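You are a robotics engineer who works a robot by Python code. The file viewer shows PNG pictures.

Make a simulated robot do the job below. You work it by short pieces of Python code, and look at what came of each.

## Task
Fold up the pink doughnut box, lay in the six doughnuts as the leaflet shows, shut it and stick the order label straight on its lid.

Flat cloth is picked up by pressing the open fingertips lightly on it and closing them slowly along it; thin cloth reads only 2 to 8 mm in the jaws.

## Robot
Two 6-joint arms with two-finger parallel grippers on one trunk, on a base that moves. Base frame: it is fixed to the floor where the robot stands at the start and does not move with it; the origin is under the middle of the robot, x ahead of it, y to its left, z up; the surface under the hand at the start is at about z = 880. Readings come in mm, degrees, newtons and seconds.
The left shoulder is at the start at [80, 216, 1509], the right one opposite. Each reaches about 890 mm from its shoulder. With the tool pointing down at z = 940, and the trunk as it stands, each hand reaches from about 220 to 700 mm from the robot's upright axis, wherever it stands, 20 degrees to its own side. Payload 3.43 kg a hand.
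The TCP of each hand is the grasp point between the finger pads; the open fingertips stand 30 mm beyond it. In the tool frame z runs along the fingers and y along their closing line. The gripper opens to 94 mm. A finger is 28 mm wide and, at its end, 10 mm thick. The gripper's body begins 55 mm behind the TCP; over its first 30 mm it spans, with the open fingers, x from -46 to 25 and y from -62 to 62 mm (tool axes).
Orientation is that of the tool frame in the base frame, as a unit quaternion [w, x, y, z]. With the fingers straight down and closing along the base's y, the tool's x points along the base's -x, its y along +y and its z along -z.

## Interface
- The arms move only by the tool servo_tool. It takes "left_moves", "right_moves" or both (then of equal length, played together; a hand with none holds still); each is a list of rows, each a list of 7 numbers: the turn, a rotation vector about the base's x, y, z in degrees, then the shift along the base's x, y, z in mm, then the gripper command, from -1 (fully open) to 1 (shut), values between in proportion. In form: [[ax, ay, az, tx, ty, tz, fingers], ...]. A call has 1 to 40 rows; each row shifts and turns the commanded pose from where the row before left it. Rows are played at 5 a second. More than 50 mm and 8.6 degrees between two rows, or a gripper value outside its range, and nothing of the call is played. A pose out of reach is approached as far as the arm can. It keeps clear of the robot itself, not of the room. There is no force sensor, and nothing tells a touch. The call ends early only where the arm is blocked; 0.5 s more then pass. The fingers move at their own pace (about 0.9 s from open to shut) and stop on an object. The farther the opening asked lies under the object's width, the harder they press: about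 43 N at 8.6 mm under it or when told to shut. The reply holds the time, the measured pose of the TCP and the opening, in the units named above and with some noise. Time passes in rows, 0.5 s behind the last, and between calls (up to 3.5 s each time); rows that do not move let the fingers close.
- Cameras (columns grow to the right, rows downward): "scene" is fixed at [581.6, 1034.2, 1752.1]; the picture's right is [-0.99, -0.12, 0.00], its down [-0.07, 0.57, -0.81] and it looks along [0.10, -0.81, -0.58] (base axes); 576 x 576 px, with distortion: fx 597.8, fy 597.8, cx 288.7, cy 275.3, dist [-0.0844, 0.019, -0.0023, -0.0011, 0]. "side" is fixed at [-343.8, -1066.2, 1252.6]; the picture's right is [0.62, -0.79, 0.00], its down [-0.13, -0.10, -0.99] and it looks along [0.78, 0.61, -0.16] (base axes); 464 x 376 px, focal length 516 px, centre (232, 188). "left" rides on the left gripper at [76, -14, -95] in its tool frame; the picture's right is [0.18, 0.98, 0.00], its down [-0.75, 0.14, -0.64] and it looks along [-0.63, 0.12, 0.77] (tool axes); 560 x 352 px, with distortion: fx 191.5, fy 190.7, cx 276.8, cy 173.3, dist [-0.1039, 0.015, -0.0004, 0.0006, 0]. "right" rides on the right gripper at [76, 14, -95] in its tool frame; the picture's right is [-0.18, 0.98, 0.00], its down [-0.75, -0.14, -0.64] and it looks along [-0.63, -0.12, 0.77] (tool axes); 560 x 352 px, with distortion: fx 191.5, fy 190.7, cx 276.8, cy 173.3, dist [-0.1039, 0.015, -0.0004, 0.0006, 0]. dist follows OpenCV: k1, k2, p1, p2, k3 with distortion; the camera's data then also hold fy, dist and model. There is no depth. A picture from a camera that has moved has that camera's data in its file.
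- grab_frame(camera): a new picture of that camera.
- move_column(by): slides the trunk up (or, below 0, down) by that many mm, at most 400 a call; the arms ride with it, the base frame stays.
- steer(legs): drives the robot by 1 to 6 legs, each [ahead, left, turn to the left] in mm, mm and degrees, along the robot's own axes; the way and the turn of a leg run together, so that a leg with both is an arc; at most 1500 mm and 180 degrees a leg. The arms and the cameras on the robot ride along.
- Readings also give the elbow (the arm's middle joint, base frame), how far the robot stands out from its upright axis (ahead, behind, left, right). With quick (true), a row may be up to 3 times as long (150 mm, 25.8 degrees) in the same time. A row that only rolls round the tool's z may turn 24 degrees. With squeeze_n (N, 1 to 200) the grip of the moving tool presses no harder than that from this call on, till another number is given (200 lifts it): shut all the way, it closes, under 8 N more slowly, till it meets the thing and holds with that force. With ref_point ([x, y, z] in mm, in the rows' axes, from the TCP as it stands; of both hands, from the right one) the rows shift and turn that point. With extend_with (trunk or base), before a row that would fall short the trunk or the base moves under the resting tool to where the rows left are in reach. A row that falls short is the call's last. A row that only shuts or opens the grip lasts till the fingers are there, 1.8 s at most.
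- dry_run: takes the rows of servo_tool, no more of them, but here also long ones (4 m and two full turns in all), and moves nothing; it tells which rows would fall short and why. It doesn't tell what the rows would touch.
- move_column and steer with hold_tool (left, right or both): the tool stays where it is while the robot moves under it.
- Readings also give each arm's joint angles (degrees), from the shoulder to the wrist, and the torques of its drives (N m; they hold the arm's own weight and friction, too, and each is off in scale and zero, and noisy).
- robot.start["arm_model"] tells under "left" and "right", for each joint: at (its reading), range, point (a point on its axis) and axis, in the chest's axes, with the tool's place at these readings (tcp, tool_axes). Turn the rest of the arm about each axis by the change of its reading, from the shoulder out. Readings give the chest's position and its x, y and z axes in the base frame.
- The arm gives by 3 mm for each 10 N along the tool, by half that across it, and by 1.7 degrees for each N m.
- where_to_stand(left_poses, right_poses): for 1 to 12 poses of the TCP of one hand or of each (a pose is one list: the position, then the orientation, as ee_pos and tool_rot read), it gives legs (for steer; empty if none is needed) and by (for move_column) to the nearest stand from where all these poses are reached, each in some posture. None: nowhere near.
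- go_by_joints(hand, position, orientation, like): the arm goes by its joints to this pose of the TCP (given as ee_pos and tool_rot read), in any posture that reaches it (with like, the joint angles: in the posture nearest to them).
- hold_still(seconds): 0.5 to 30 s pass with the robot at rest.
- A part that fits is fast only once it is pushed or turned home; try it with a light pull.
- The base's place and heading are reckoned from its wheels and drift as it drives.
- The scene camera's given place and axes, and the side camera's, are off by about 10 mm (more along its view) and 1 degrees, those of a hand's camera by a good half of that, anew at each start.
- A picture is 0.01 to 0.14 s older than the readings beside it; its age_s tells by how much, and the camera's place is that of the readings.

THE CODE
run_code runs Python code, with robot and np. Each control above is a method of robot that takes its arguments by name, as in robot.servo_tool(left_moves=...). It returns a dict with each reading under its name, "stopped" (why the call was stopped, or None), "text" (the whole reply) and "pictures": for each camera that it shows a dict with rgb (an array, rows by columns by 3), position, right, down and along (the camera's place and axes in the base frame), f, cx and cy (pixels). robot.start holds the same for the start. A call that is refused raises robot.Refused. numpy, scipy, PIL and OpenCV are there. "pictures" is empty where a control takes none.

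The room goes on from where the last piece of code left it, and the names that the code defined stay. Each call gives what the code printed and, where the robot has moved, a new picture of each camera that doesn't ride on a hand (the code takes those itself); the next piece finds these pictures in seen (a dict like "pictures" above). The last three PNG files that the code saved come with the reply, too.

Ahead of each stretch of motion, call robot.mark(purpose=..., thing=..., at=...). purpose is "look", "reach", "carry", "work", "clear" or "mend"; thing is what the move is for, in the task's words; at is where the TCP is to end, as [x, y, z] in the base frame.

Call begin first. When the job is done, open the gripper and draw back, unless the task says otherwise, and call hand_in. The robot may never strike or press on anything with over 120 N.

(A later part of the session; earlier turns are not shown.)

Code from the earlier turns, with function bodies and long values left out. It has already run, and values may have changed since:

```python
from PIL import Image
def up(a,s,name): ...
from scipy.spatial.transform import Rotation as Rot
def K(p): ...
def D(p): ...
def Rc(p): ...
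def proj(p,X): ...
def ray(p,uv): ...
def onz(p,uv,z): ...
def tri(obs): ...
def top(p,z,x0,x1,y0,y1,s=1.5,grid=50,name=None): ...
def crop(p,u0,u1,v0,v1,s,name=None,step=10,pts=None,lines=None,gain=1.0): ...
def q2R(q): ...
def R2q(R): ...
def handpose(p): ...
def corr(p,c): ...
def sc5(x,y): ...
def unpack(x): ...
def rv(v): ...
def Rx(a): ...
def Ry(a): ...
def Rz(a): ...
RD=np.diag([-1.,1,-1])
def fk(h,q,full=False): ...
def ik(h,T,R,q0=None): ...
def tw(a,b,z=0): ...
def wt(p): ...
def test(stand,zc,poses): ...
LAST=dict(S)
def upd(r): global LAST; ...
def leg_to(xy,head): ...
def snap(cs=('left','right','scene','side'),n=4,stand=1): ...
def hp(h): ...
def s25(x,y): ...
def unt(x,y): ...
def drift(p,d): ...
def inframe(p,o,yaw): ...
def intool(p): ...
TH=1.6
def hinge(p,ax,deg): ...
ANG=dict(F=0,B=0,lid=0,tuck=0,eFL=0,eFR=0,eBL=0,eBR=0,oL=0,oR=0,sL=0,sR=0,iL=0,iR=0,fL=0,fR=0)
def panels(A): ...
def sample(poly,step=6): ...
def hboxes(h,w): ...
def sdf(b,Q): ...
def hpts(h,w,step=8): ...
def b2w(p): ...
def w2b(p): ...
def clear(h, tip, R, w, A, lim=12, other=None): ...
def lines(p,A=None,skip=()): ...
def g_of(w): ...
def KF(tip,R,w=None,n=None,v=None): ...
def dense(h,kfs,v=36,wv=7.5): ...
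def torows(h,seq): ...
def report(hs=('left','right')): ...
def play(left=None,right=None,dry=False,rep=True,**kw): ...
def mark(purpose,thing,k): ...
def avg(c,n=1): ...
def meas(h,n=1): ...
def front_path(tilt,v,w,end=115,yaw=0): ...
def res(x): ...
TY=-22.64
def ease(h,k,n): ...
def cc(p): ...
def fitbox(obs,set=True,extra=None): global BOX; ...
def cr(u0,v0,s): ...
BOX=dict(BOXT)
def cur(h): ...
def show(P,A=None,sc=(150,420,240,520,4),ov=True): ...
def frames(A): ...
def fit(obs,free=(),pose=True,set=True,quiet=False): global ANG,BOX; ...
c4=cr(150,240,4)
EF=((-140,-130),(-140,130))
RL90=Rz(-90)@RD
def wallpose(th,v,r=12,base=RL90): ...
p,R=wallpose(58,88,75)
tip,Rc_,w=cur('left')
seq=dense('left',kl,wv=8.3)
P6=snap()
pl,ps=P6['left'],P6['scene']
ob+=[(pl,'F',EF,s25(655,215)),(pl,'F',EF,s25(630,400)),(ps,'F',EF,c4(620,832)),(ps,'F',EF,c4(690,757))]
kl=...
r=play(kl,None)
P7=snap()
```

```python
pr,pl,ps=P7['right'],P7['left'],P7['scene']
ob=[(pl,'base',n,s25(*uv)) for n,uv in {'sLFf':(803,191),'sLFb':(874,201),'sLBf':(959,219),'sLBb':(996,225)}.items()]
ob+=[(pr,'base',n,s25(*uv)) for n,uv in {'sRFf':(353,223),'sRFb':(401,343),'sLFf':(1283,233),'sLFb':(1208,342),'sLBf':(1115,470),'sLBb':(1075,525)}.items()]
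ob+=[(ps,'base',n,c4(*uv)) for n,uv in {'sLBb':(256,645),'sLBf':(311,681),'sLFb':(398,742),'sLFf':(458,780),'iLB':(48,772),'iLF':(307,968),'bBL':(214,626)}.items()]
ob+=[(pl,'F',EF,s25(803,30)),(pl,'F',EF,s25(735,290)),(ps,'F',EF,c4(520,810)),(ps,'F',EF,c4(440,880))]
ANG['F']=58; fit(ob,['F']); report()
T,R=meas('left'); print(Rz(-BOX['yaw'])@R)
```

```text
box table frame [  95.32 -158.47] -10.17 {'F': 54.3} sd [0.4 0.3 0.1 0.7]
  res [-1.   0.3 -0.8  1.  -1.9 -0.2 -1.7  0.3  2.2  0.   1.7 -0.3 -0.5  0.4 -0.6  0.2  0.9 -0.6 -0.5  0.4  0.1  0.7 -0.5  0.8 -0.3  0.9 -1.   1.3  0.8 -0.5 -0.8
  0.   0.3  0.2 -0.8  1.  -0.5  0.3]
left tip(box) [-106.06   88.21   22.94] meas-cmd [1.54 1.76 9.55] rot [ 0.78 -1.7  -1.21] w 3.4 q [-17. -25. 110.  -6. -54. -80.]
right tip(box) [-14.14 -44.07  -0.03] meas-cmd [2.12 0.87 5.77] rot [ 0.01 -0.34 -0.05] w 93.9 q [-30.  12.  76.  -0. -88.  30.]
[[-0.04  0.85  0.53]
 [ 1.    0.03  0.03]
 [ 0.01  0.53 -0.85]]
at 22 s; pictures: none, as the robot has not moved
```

```python
TH=0.8   # twice the height of the board's mid-plane in my box frame
B1=dict(BOX); B2=dict(o=tw(80,-143),yaw=TY)
def mixbox(a,b,f): return dict(o=a['o']+(b['o']-a['o'])*f,yaw=a['yaw']+(b['yaw']-a['yaw'])*f)
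def inbox(B,fn):
    global BOX
    sv=BOX; BOX=B
    try: return fn()
    finally: BOX=sv
kl=[KF(*wallpose(56,88,29),0,n=2)]
ths=np.linspace(56,125,11)[1:]
for i,th in enumerate(ths):
    f=min(1,(i+1)/6); f=f*f*(3-2*f)
    kl.append(inbox(mixbox(B1,B2,f),lambda:KF(*wallpose(th,88,29),0)))
kl.append(dict(kl[-1],n=1))
kl+=[inbox(B2,lambda:KF(*wallpose(th,88,29),0)) for th in (117,109,101,94)]
tip,Rr,w=cur('right')
RH=Ry(-40)@RD
kr=[KF(tip+[0,0,22],Rr,94,n=2),inbox(B2,lambda:KF((-20,-58,55),RH,94,n=7))]
print(inbox(B2,lambda:clear('left',*wallpose(125,88,29),3,dict(ANG,F=122),other=('right',np.array([-20,-58,55.]),RH,94))))
print(inbox(B2,lambda:clear('right',np.array([-20,-58,55.]),RH,94,dict(ANG,F=122))))
play(kl,kr,dry=True)
```

```text
[('F', 'tip+', 3.0), ('F', 'fing+', 5.5), ('F', 'tip-', -1.2), ('F', 'fing-', 3.6)]
[]
20 rows; left hand would fall short: row 12 (row 12: joint 5 at its end (1 is at the shoulder); short by 5.0 mm and 6.0 degrees; another posture of the arm reaches the last pose; with extend_with the robot looks for a place from which the rows are in reach)
at 22 s; pictures: scene, side
```

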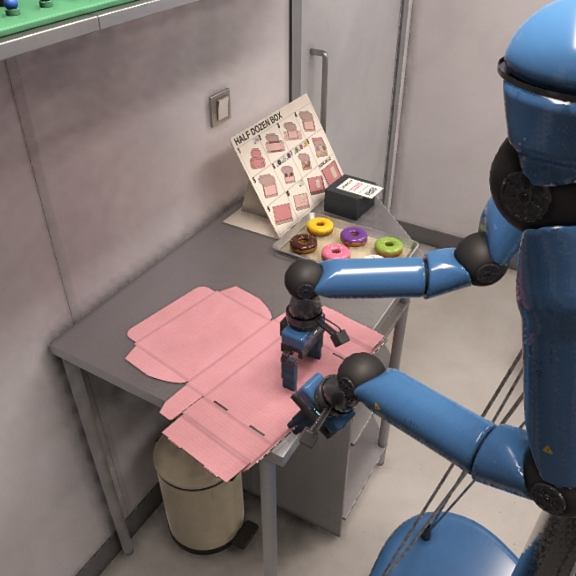

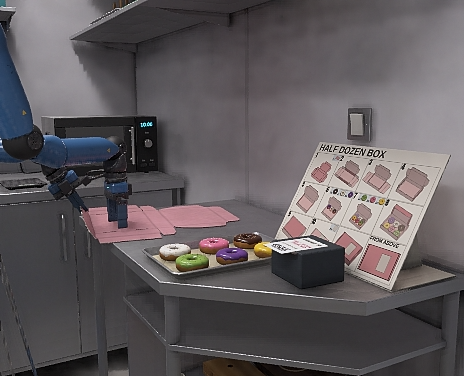

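```python
def chest():
    return np.array(LAST['chest position'],float),np.array(LAST['chest axes'],float).T
def ikw(h,k,q0=None,dz=0,shift=(0,0),dyaw=0):
    c,A=chest(); c=c+[0,0,dz]+Rz(TY)@np.array([*shift,0]); A=Rz(dyaw)@A
    return ik(h,A.T@(k['T']-c),A.T@k['R'],LAST[h+'_joint angles'] if q0 is None else q0)
for a in (80,100,120,140):
    for b in (-143,-190):
        print(a,b,[(lambda q,e:(q[[3,5]].round(),round(e,1)))(*ikw('left',inbox(dict(o=tw(a,b),yaw=TY),lambda:KF(*wallpose(th,88,29),0)))) for th in (120,125,130,135)])
```

```text
80 -143 [(array([  73., -115.]), 5.3), (array([  64., -115.]), 9.5), (array([  52., -115.]), 9.0), (array([  42., -115.]), 2.6)]
80 -190 [(array([  71., -115.]), 0.0), (array([  62., -115.]), 2.8), (array([  52., -115.]), 1.6), (array([  39., -113.]), 0.0)]
100 -143 [(array([  68., -115.]), 0.0), (array([  59., -115.]), 1.7), (array([  49., -115.]), 0.0), (array([  33., -111.]), 0.0)]
100 -190 [(array([  65., -113.]), 0.0), (array([  56., -114.]), 0.0), (array([  45., -112.]), 0.0), (array([  25., -107.]), 0.0)]
120 -143 [(array([  62., -113.]), 0.0), (array([  53., -113.]), 0.0), (array([  39., -111.]), 0.0), (array([  12., -101.]), 3.0)]
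120 -190 [(array([  60., -111.]), 0.0), (array([  49., -111.]), 0.0), (array([  34., -108.]), 0.0), (array([  12., -100.]), 7.2)]
140 -143 [(array([  56., -111.]), 0.0), (array([  44., -110.]), 0.0), (array([  23., -103.]), 0.0), (array([ 12., -99.]), 12.9)]
140 -190 [(array([  53., -109.]), 0.0), (array([  40., -107.]), 0.0), (array([ 12., -97.]), 2.4), (array([ 12., -98.]), 16.9)]
at 22 s; pictures: none, as the robot has not moved
```

```python
BM=dict(o=tw(112,-150),yaw=TY)
kl=[KF(*wallpose(56,88,29),0,n=2)]
for i,th in enumerate(np.linspace(56,127,11)[1:]):
    f=min(1,(i+1)/7); f=f*f*(3-2*f)
    kl.append(inbox(mixbox(B1,BM,f),lambda:KF(*wallpose(th,88,29),0)))
kl.append(dict(kl[-1],n=2))
kl+=[inbox(mixbox(BM,B2,f),lambda:KF(*wallpose(th,88,29),0)) for th,f in ((120,0),(113,.1),(106,.35),(100,.65),(95,.9),(93,1))]
kl.append(dict(kl[-1],n=1))
kr=[KF(tip+[0,0,25],Rr,94,n=2),inbox(B2,lambda:KF((5,-60,65),RH,94,n=7))]
r=play(kl,kr,dry=True)
if 'every row' in r['text']:
    mark('work','front wall of the box',kl[-1])
    BOX=dict(B2); r=play(kl,kr); print(r['left_joint torques'],r['right_joint torques'])
    ANG['F']=92; P8=snap(); show(P8)
```

```text
21 rows; every row is in reach
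t 27.0 chest z 1508.0
left tip(box) [-85.86  89.81  30.41] meas-cmd [0.2  1.6  1.04] rot [ 0.39  0.15 -0.14] w 2.2 q [ -13.   -6.  103.    0. -100.  -77.]
right tip(box) [  4.9  -59.95  65.2 ] meas-cmd [-0.04  0.03  0.24] rot [-0.14  0.14  0.2 ] w 94.0 q [-42.  -6. 100. -28. -65.  48.]
[-0.28, 6.22, -0.76, 6.95, 0.14, -0.22, -0.05] [-0.53, 7.23, -0.54, 6.13, -0.56, 0.5, 0.07]
at 27 s; pictures: scene, side, a.png, b.png, c.png
```

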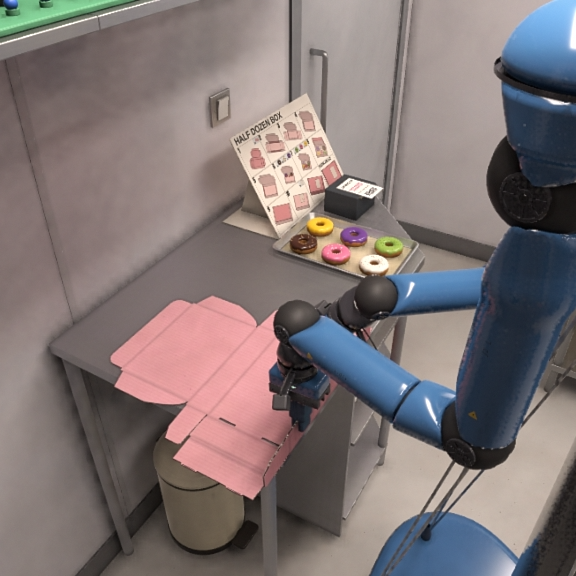

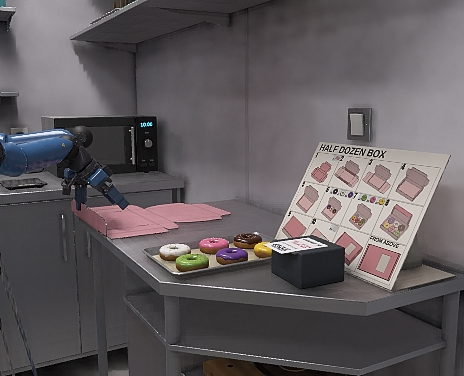

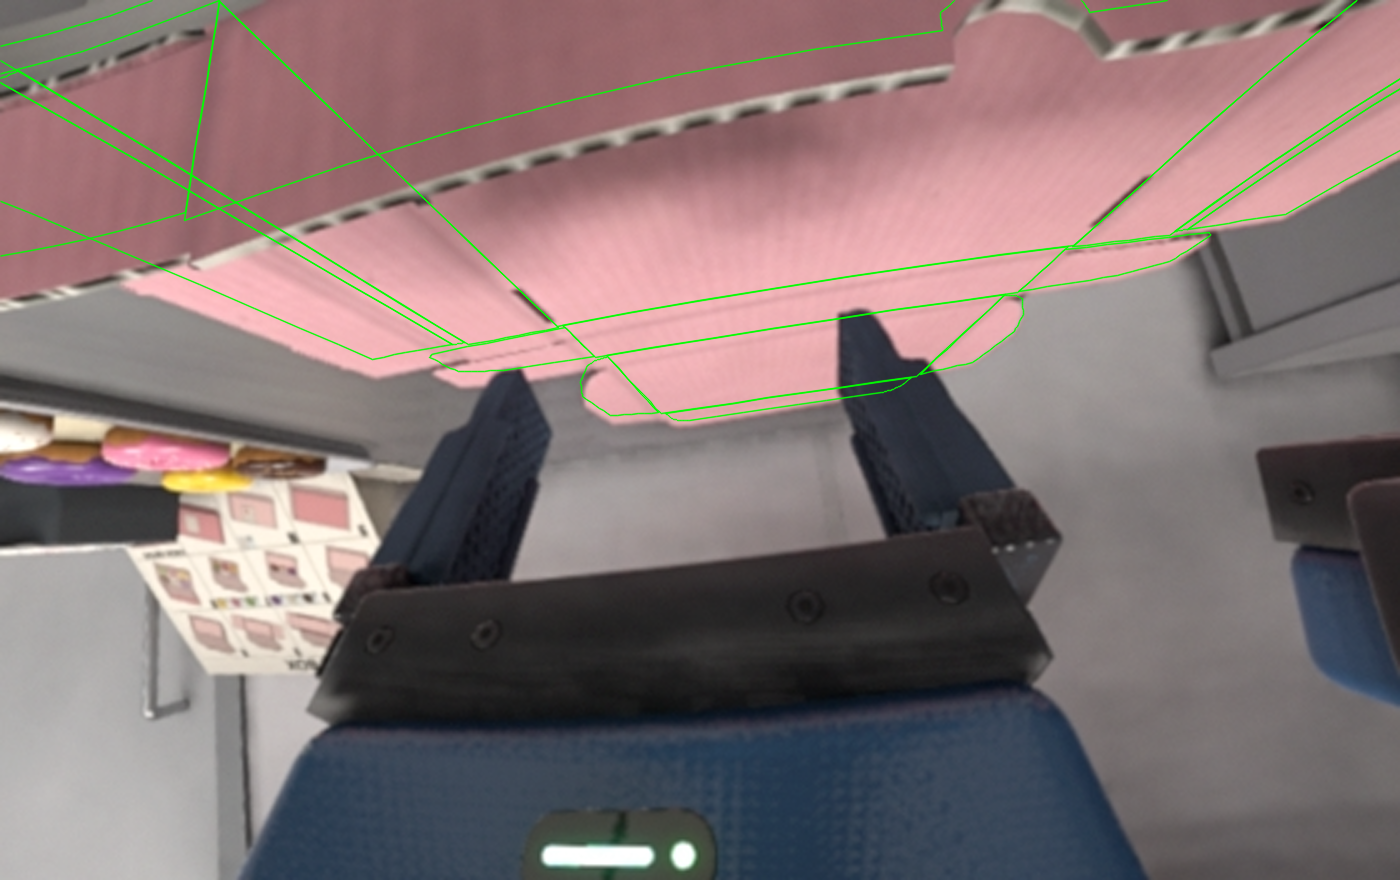

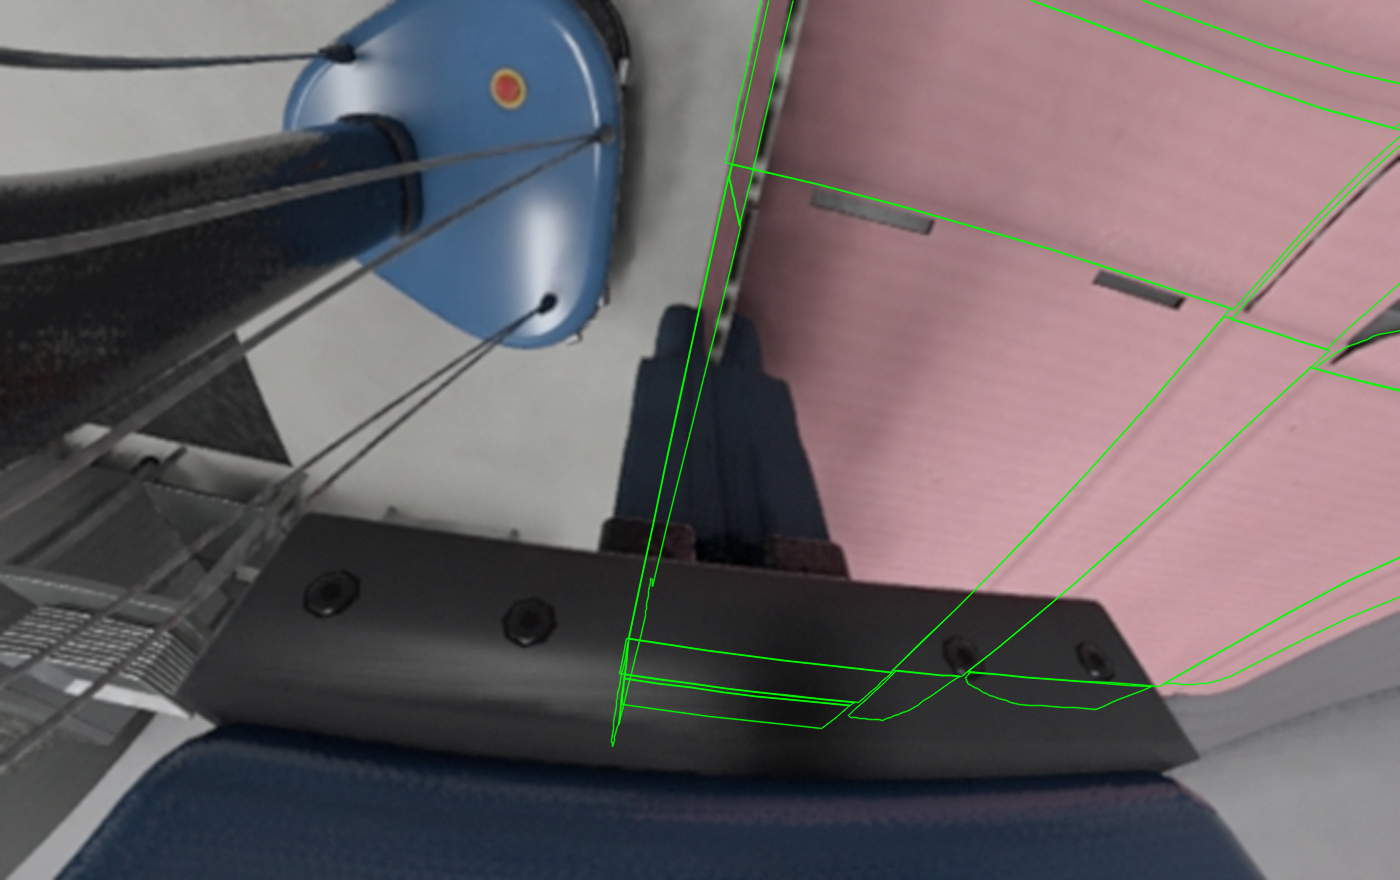

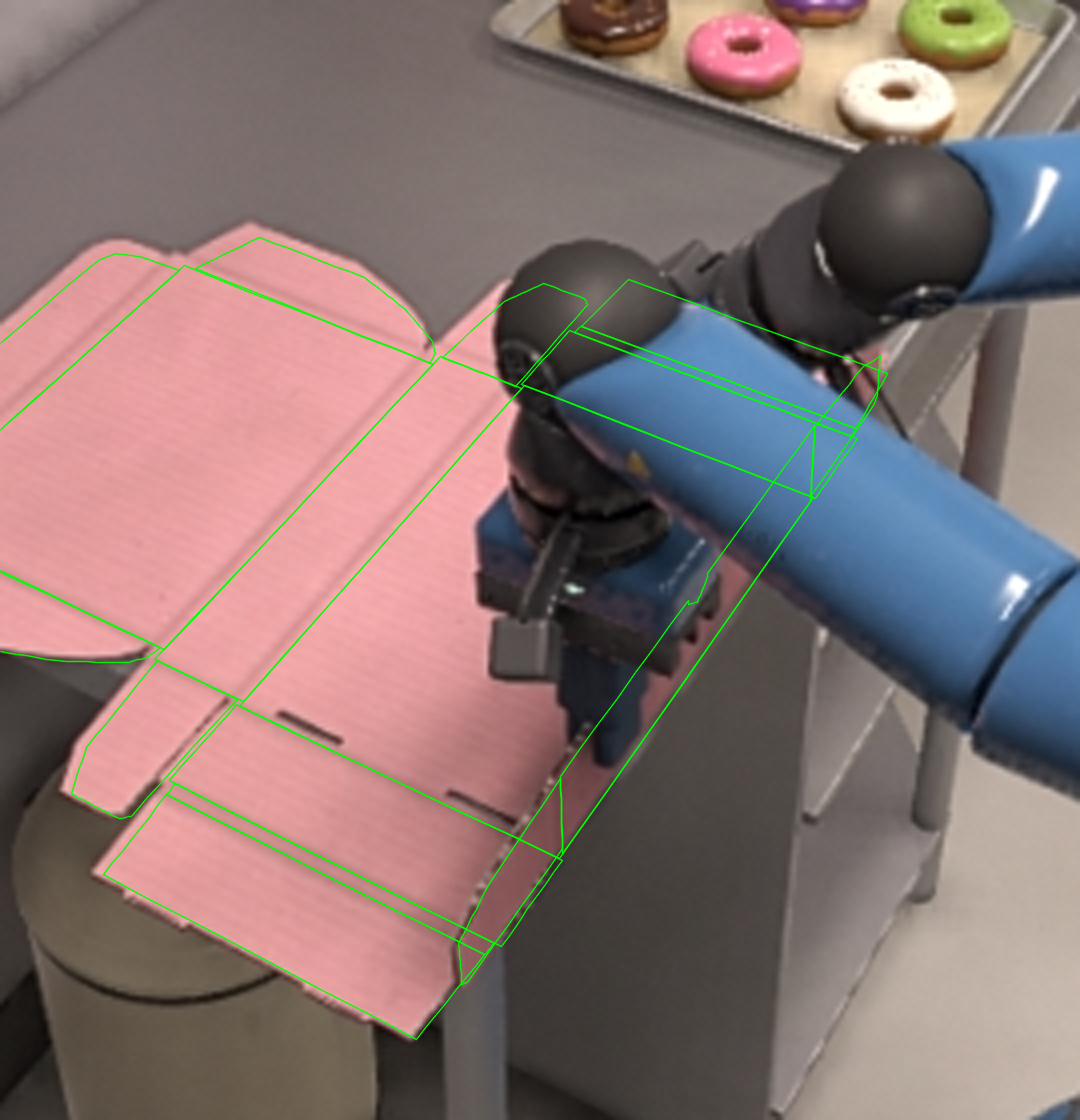

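```python
k=KF(*wallpose(93,88,29),30,n=2)
mark('clear','front wall of the box',k)
r=play([k],None)
P9=snap(); show(P9)
```

```text
t 28.4 chest z 1508.0
left tip(box) [-85.11  89.18  28.51] meas-cmd [ 1.02  1.15 -0.86] rot [ 0.07  0.28 -0.07] w 30.4 q [ -13.   -6.  103.    1. -100.  -77.]
right tip(box) [  4.77 -59.91  65.21] meas-cmd [-0.17  0.08  0.26] rot [-0.14  0.13  0.2 ] w 94.0 q [-42.  -6. 100. -28. -65.  48.]
at 28 s; pictures: scene, side, a.png, b.png, c.png
```

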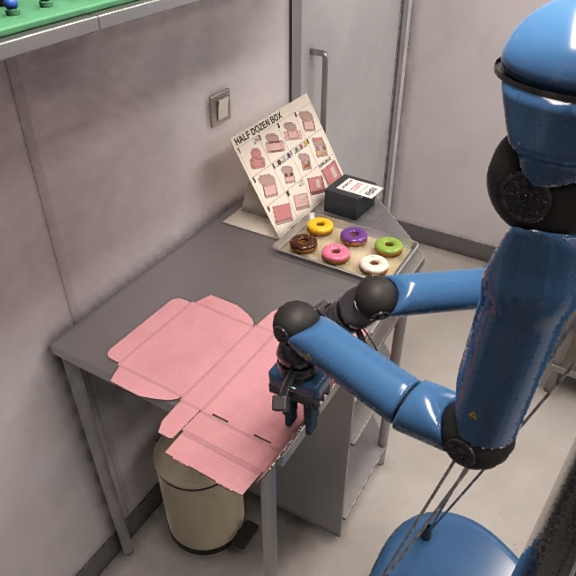

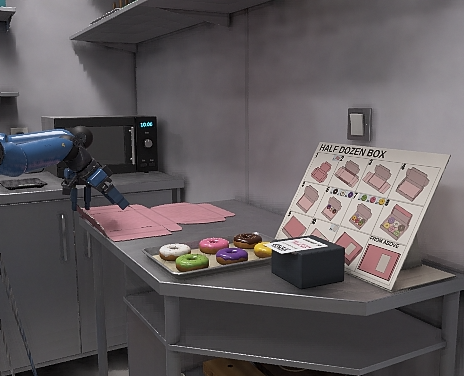

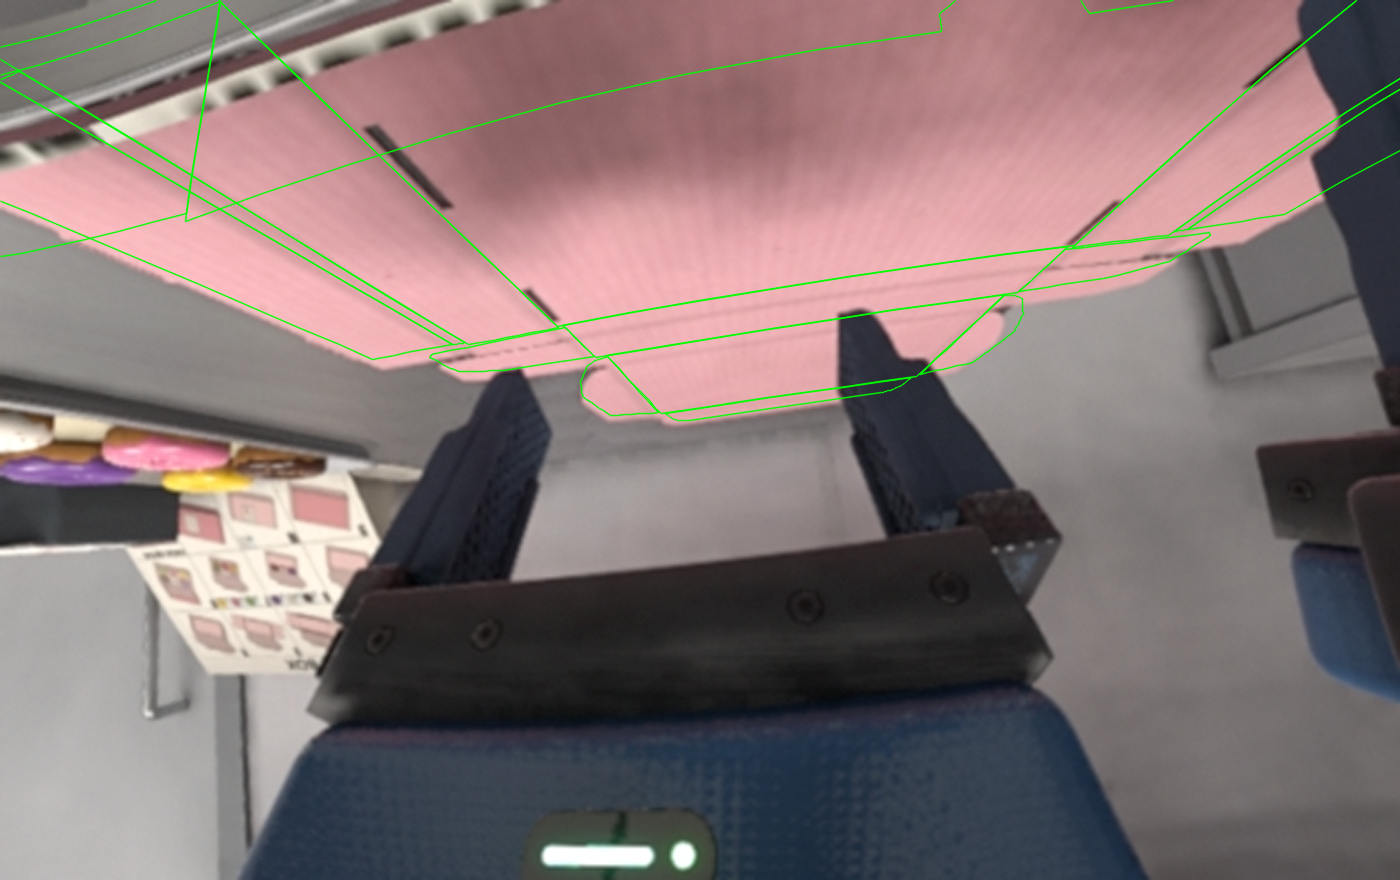

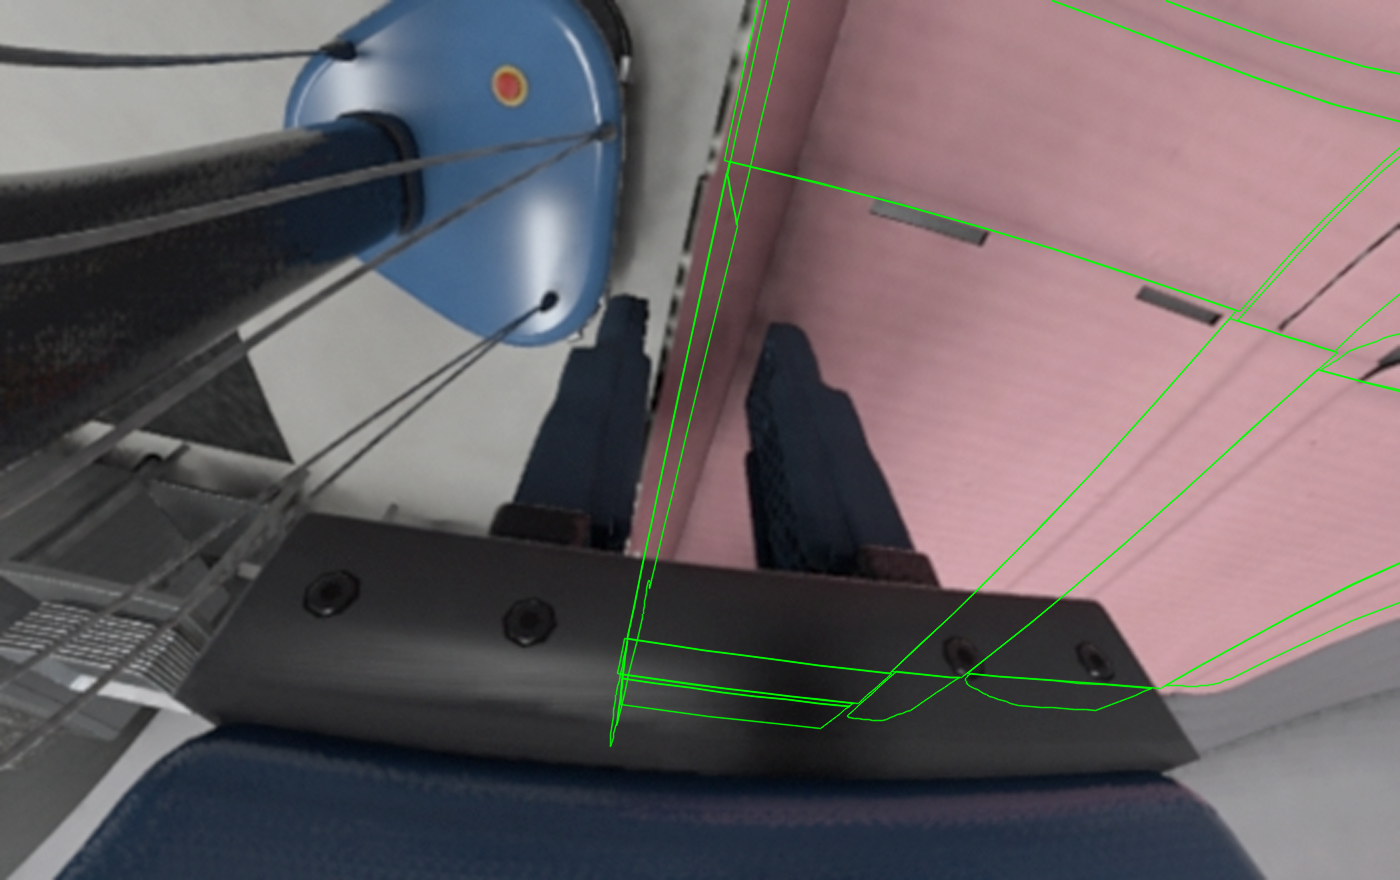

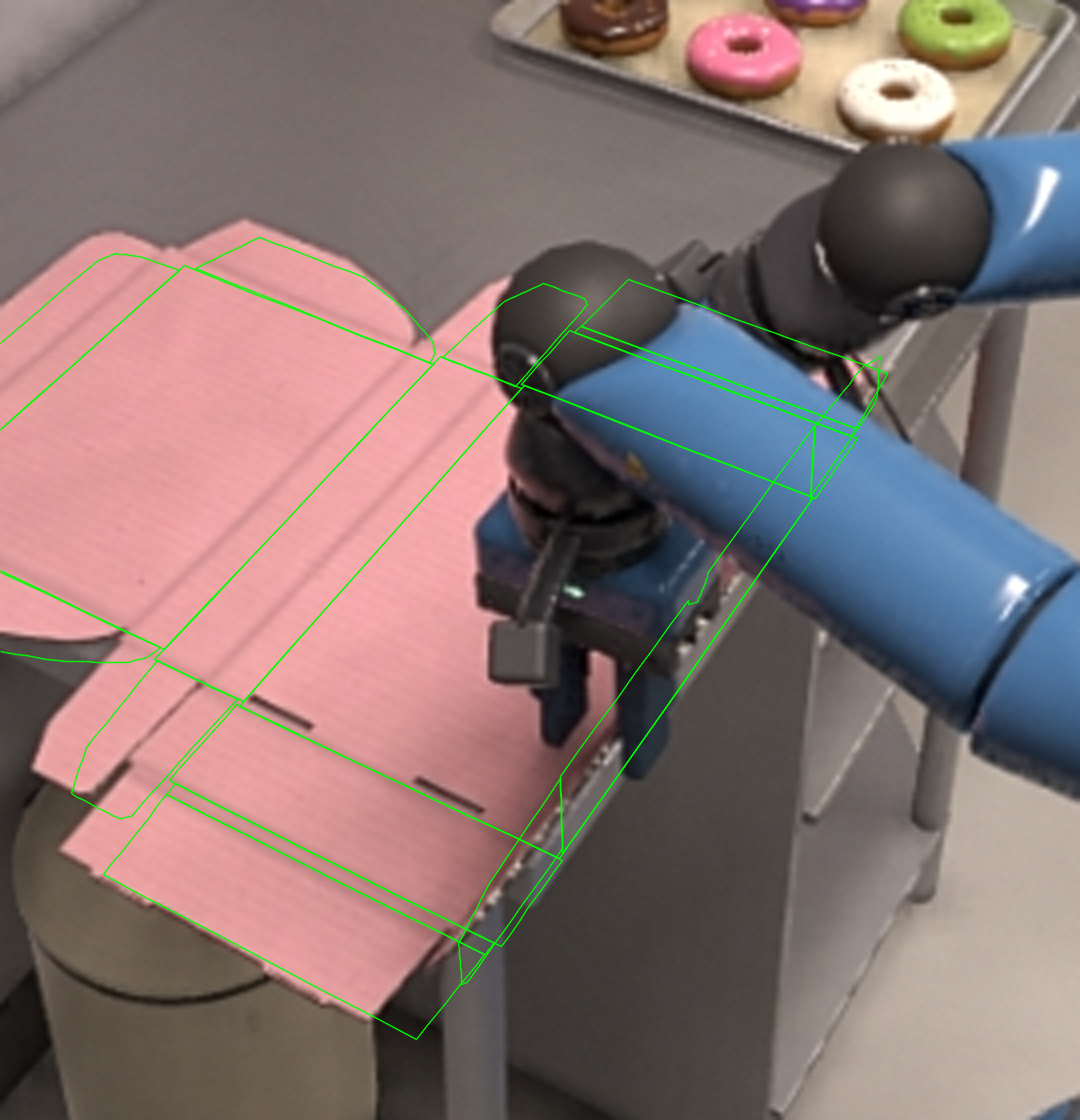

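```python
pr,pl,ps=P9['right'],P9['left'],P9['scene']
ob=[(pl,'base',n,s25(*uv)) for n,uv in {'sLFf':(872,206),'sLFb':(984,238),'sLBf':(1140,292),'sLBb':(1217,318)}.items()]
ob+=[(pr,'base',n,s25(*uv)) for n,uv in {'sRFf':(371,126),'sRFb':(448,207),'sRBf':(527,290),'sRBb':(556,320),'sLFb':(1247,87),'sLBf':(1117,202),'sLBb':(1069,244)}.items()]
ob+=[(ps,'base',n,c4(*uv)) for n,uv in {'sLBb':(250,697),'sLBf':(313,727),'sLFb':(415,779),'sLFf':(483,811),'iLB':(60,848),'iLF':(373,1020),'bBL':(200,684)}.items()]
ob+=[(pl,'F',EF,s25(690,240)),(pl,'F',EF,s25(665,345)),(pr,'F',EF,s25(330,57)),(pr,'F',EF,s25(470,15)),(ps,'F',EF,c4(600,760)),(ps,'F',EF,c4(540,840))]
ANG['F']=60; fit(ob,['F']); report()
show(P9)
a=crop(P8['side'],70,250,175,255,7,step=0,gain=1.3); b=crop(P9['side'],70,250,175,255,7,step=0,gain=1.3); Image.fromarray(np.vstack([a,b])).save('c.png')
```

```text
box table frame [  97.36 -142.26] -0.9 {'F': 61.2} sd [0.4 0.4 0.1 0.5]
  res [ 0.4  1.4  0.2  1.8 -1.2  0.3 -0.2  1.2  2.4 -0.2  1.9 -0.4  0.7 -1.6  1.4 -0.6 -0.8 -1.7  0.2 -1.8 -0.4 -0.7  0.4  1.1  0.   1.2  0.2  0.9 -0.4  0.9  1.6
  1.3 -0.7 -0.   1.2  0.2 -0.2 -1.4  0.   0.8 -0.1 -0. ]
left tip(box) [-103.85   86.82   28.51] meas-cmd [ 1.    1.16 -0.86] rot [ 0.07  0.28 -0.07] w 30.4 q [ -13.   -6.  103.    1. -100.  -77.]
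right tip(box) [-11.63 -60.85  65.21] meas-cmd [-0.17  0.08  0.26] rot [-0.15  0.13  0.2 ] w 94.0 q [-42.  -6. 100. -28. -65.  48.]
at 28 s; pictures: a.png, b.png, c.png
```

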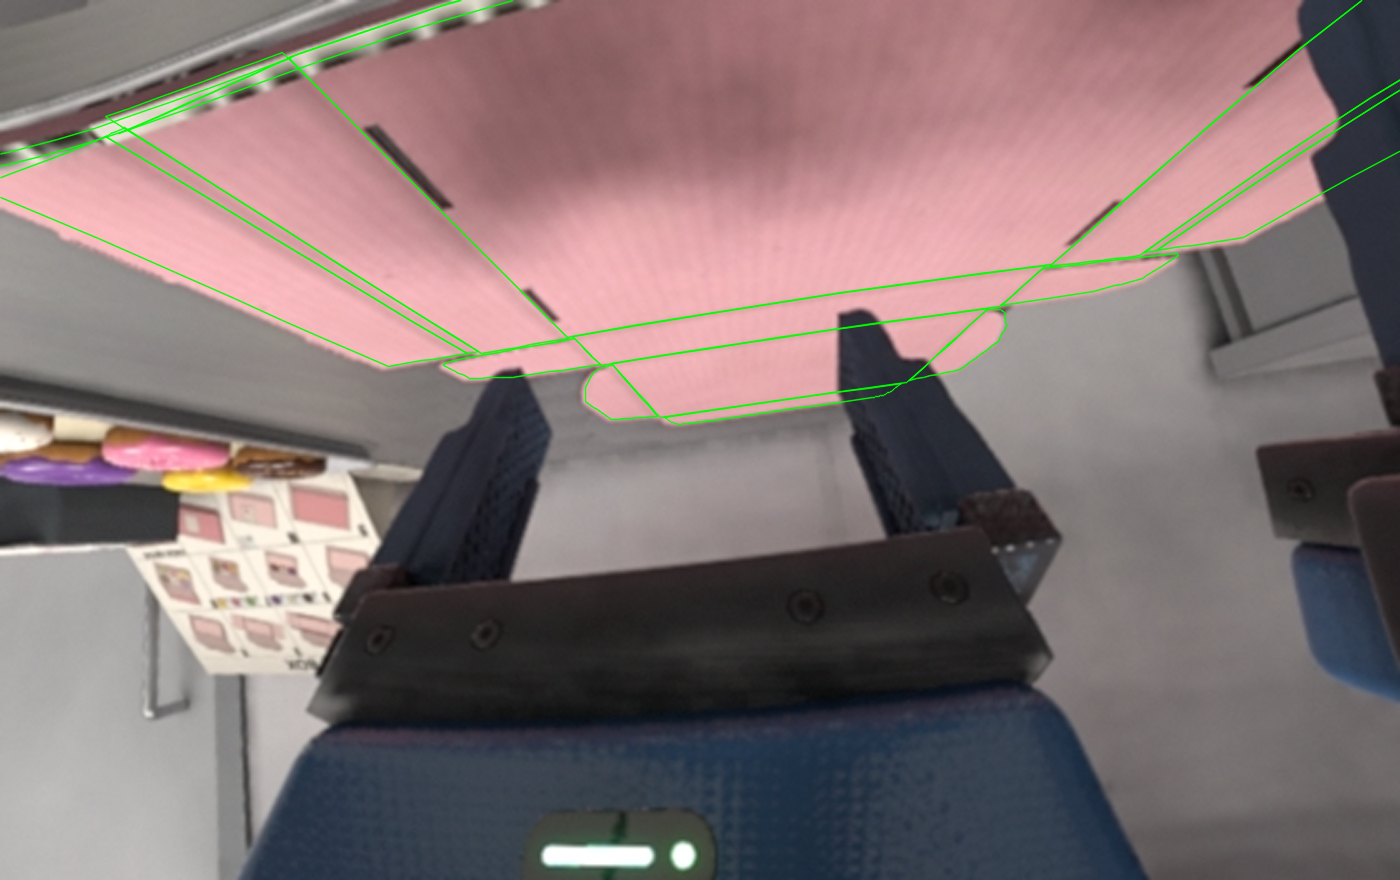

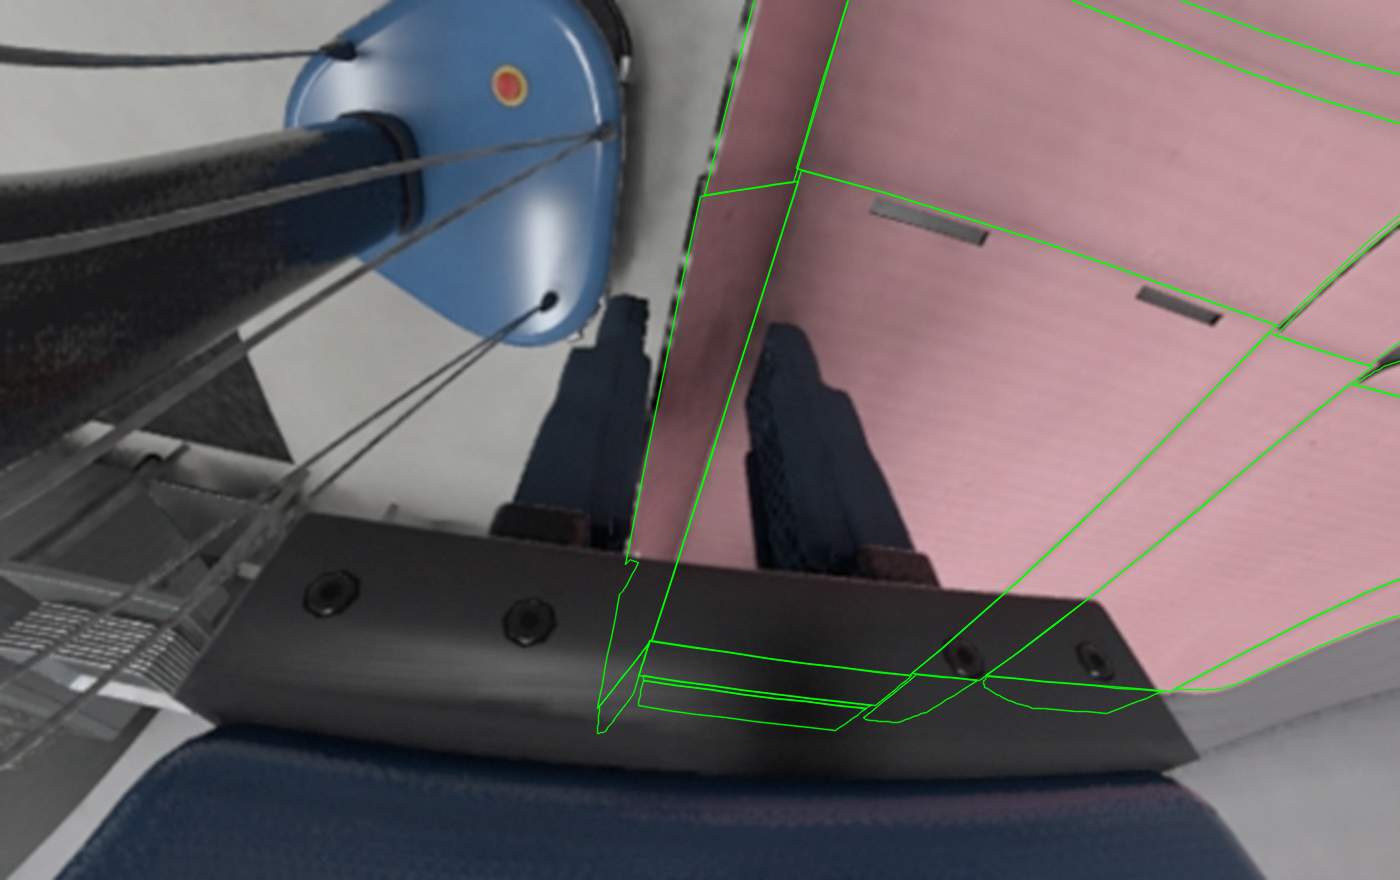

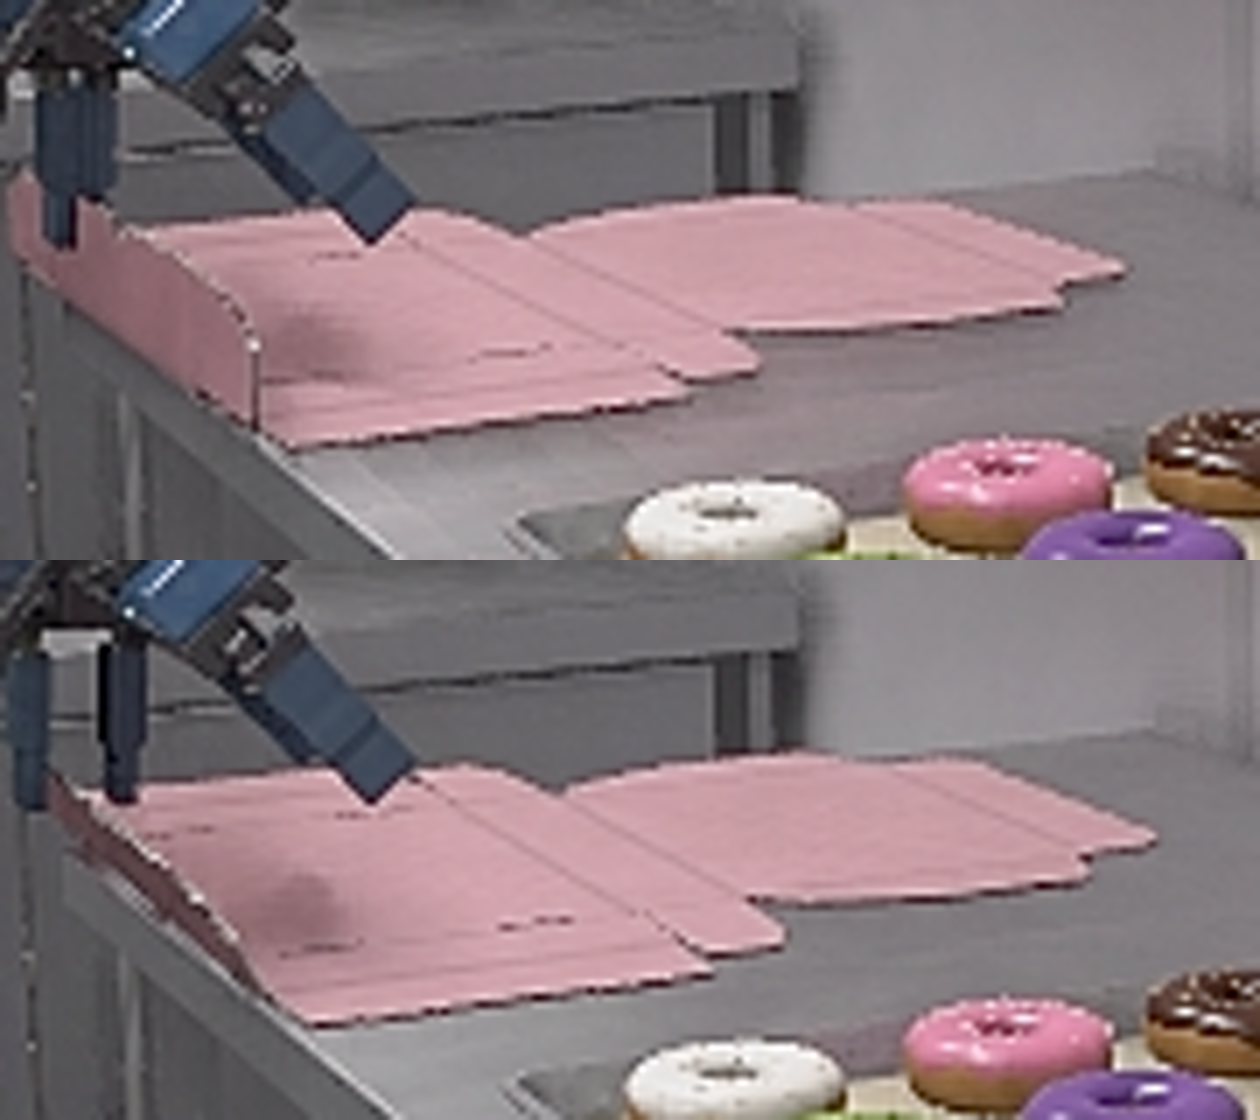

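```python
print(LAST['left_joint torques'])
def checkseq(h,seq,A=None,lim=3,other=None,every=1):
    for i,(T_,R_,g) in enumerate(seq):
        if i%every: continue
        o=clear(h,w2b(T_+30*R_[:,2]),Rz(-BOX['yaw'])@R_,(1-g)*47,A or ANG,lim=lim,other=other)
        if o: print(i,o)
kl=[KF((-104,88,24),Ry(-14)@RL90,40,n=2),KF(*wallpose(62,88,13),30,n=2),KF(*wallpose(62,88,13),0,n=2),KF(*wallpose(62,88,13),0,n=1)]
checkseq('left',dense('left',kl[:2]))
B1=dict(BOX); BM=dict(o=tw(112,-146),yaw=TY)
for i,th in enumerate(np.linspace(62,112,8)[1:]):
    kl.append(inbox(mixbox(B1,BM,(i+1)/7),lambda:KF(*wallpose(th,88,13),0)))
r=play(kl,None,dry=True)
if 'every row' in r['text']:
    mark('mend','front wall of the box',kl[-1])
    BOX=dict(BM); r=play(kl,None); print(r['left_joint torques'])
    ANG['F']=110; P10=snap(); show(P10)
```

```text
[-0.72, 5.56, -0.64, 7.3, -0.1, -0.12, -0.08]
15 rows; every row is in reach
t 33.0 chest z 1508.0
left tip(box) [-81.96  89.79  12.82] meas-cmd [0.68 1.66 0.37] rot [ 0.26  0.01 -0.06] w 7.1 q [ -10.   12.   76.    4. -109.  -80.]
right tip(box) [-27.17 -56.78  65.23] meas-cmd [-0.12  0.21  0.27] rot [-0.15  0.13  0.2 ] w 94.0 q [-42.  -6. 100. -28. -65.  48.]
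[-0.21, 9.4, -0.93, 6.03, 0.27, -0.74, -0.07]
at 33 s; pictures: scene, side, a.png, b.png, c.png
```

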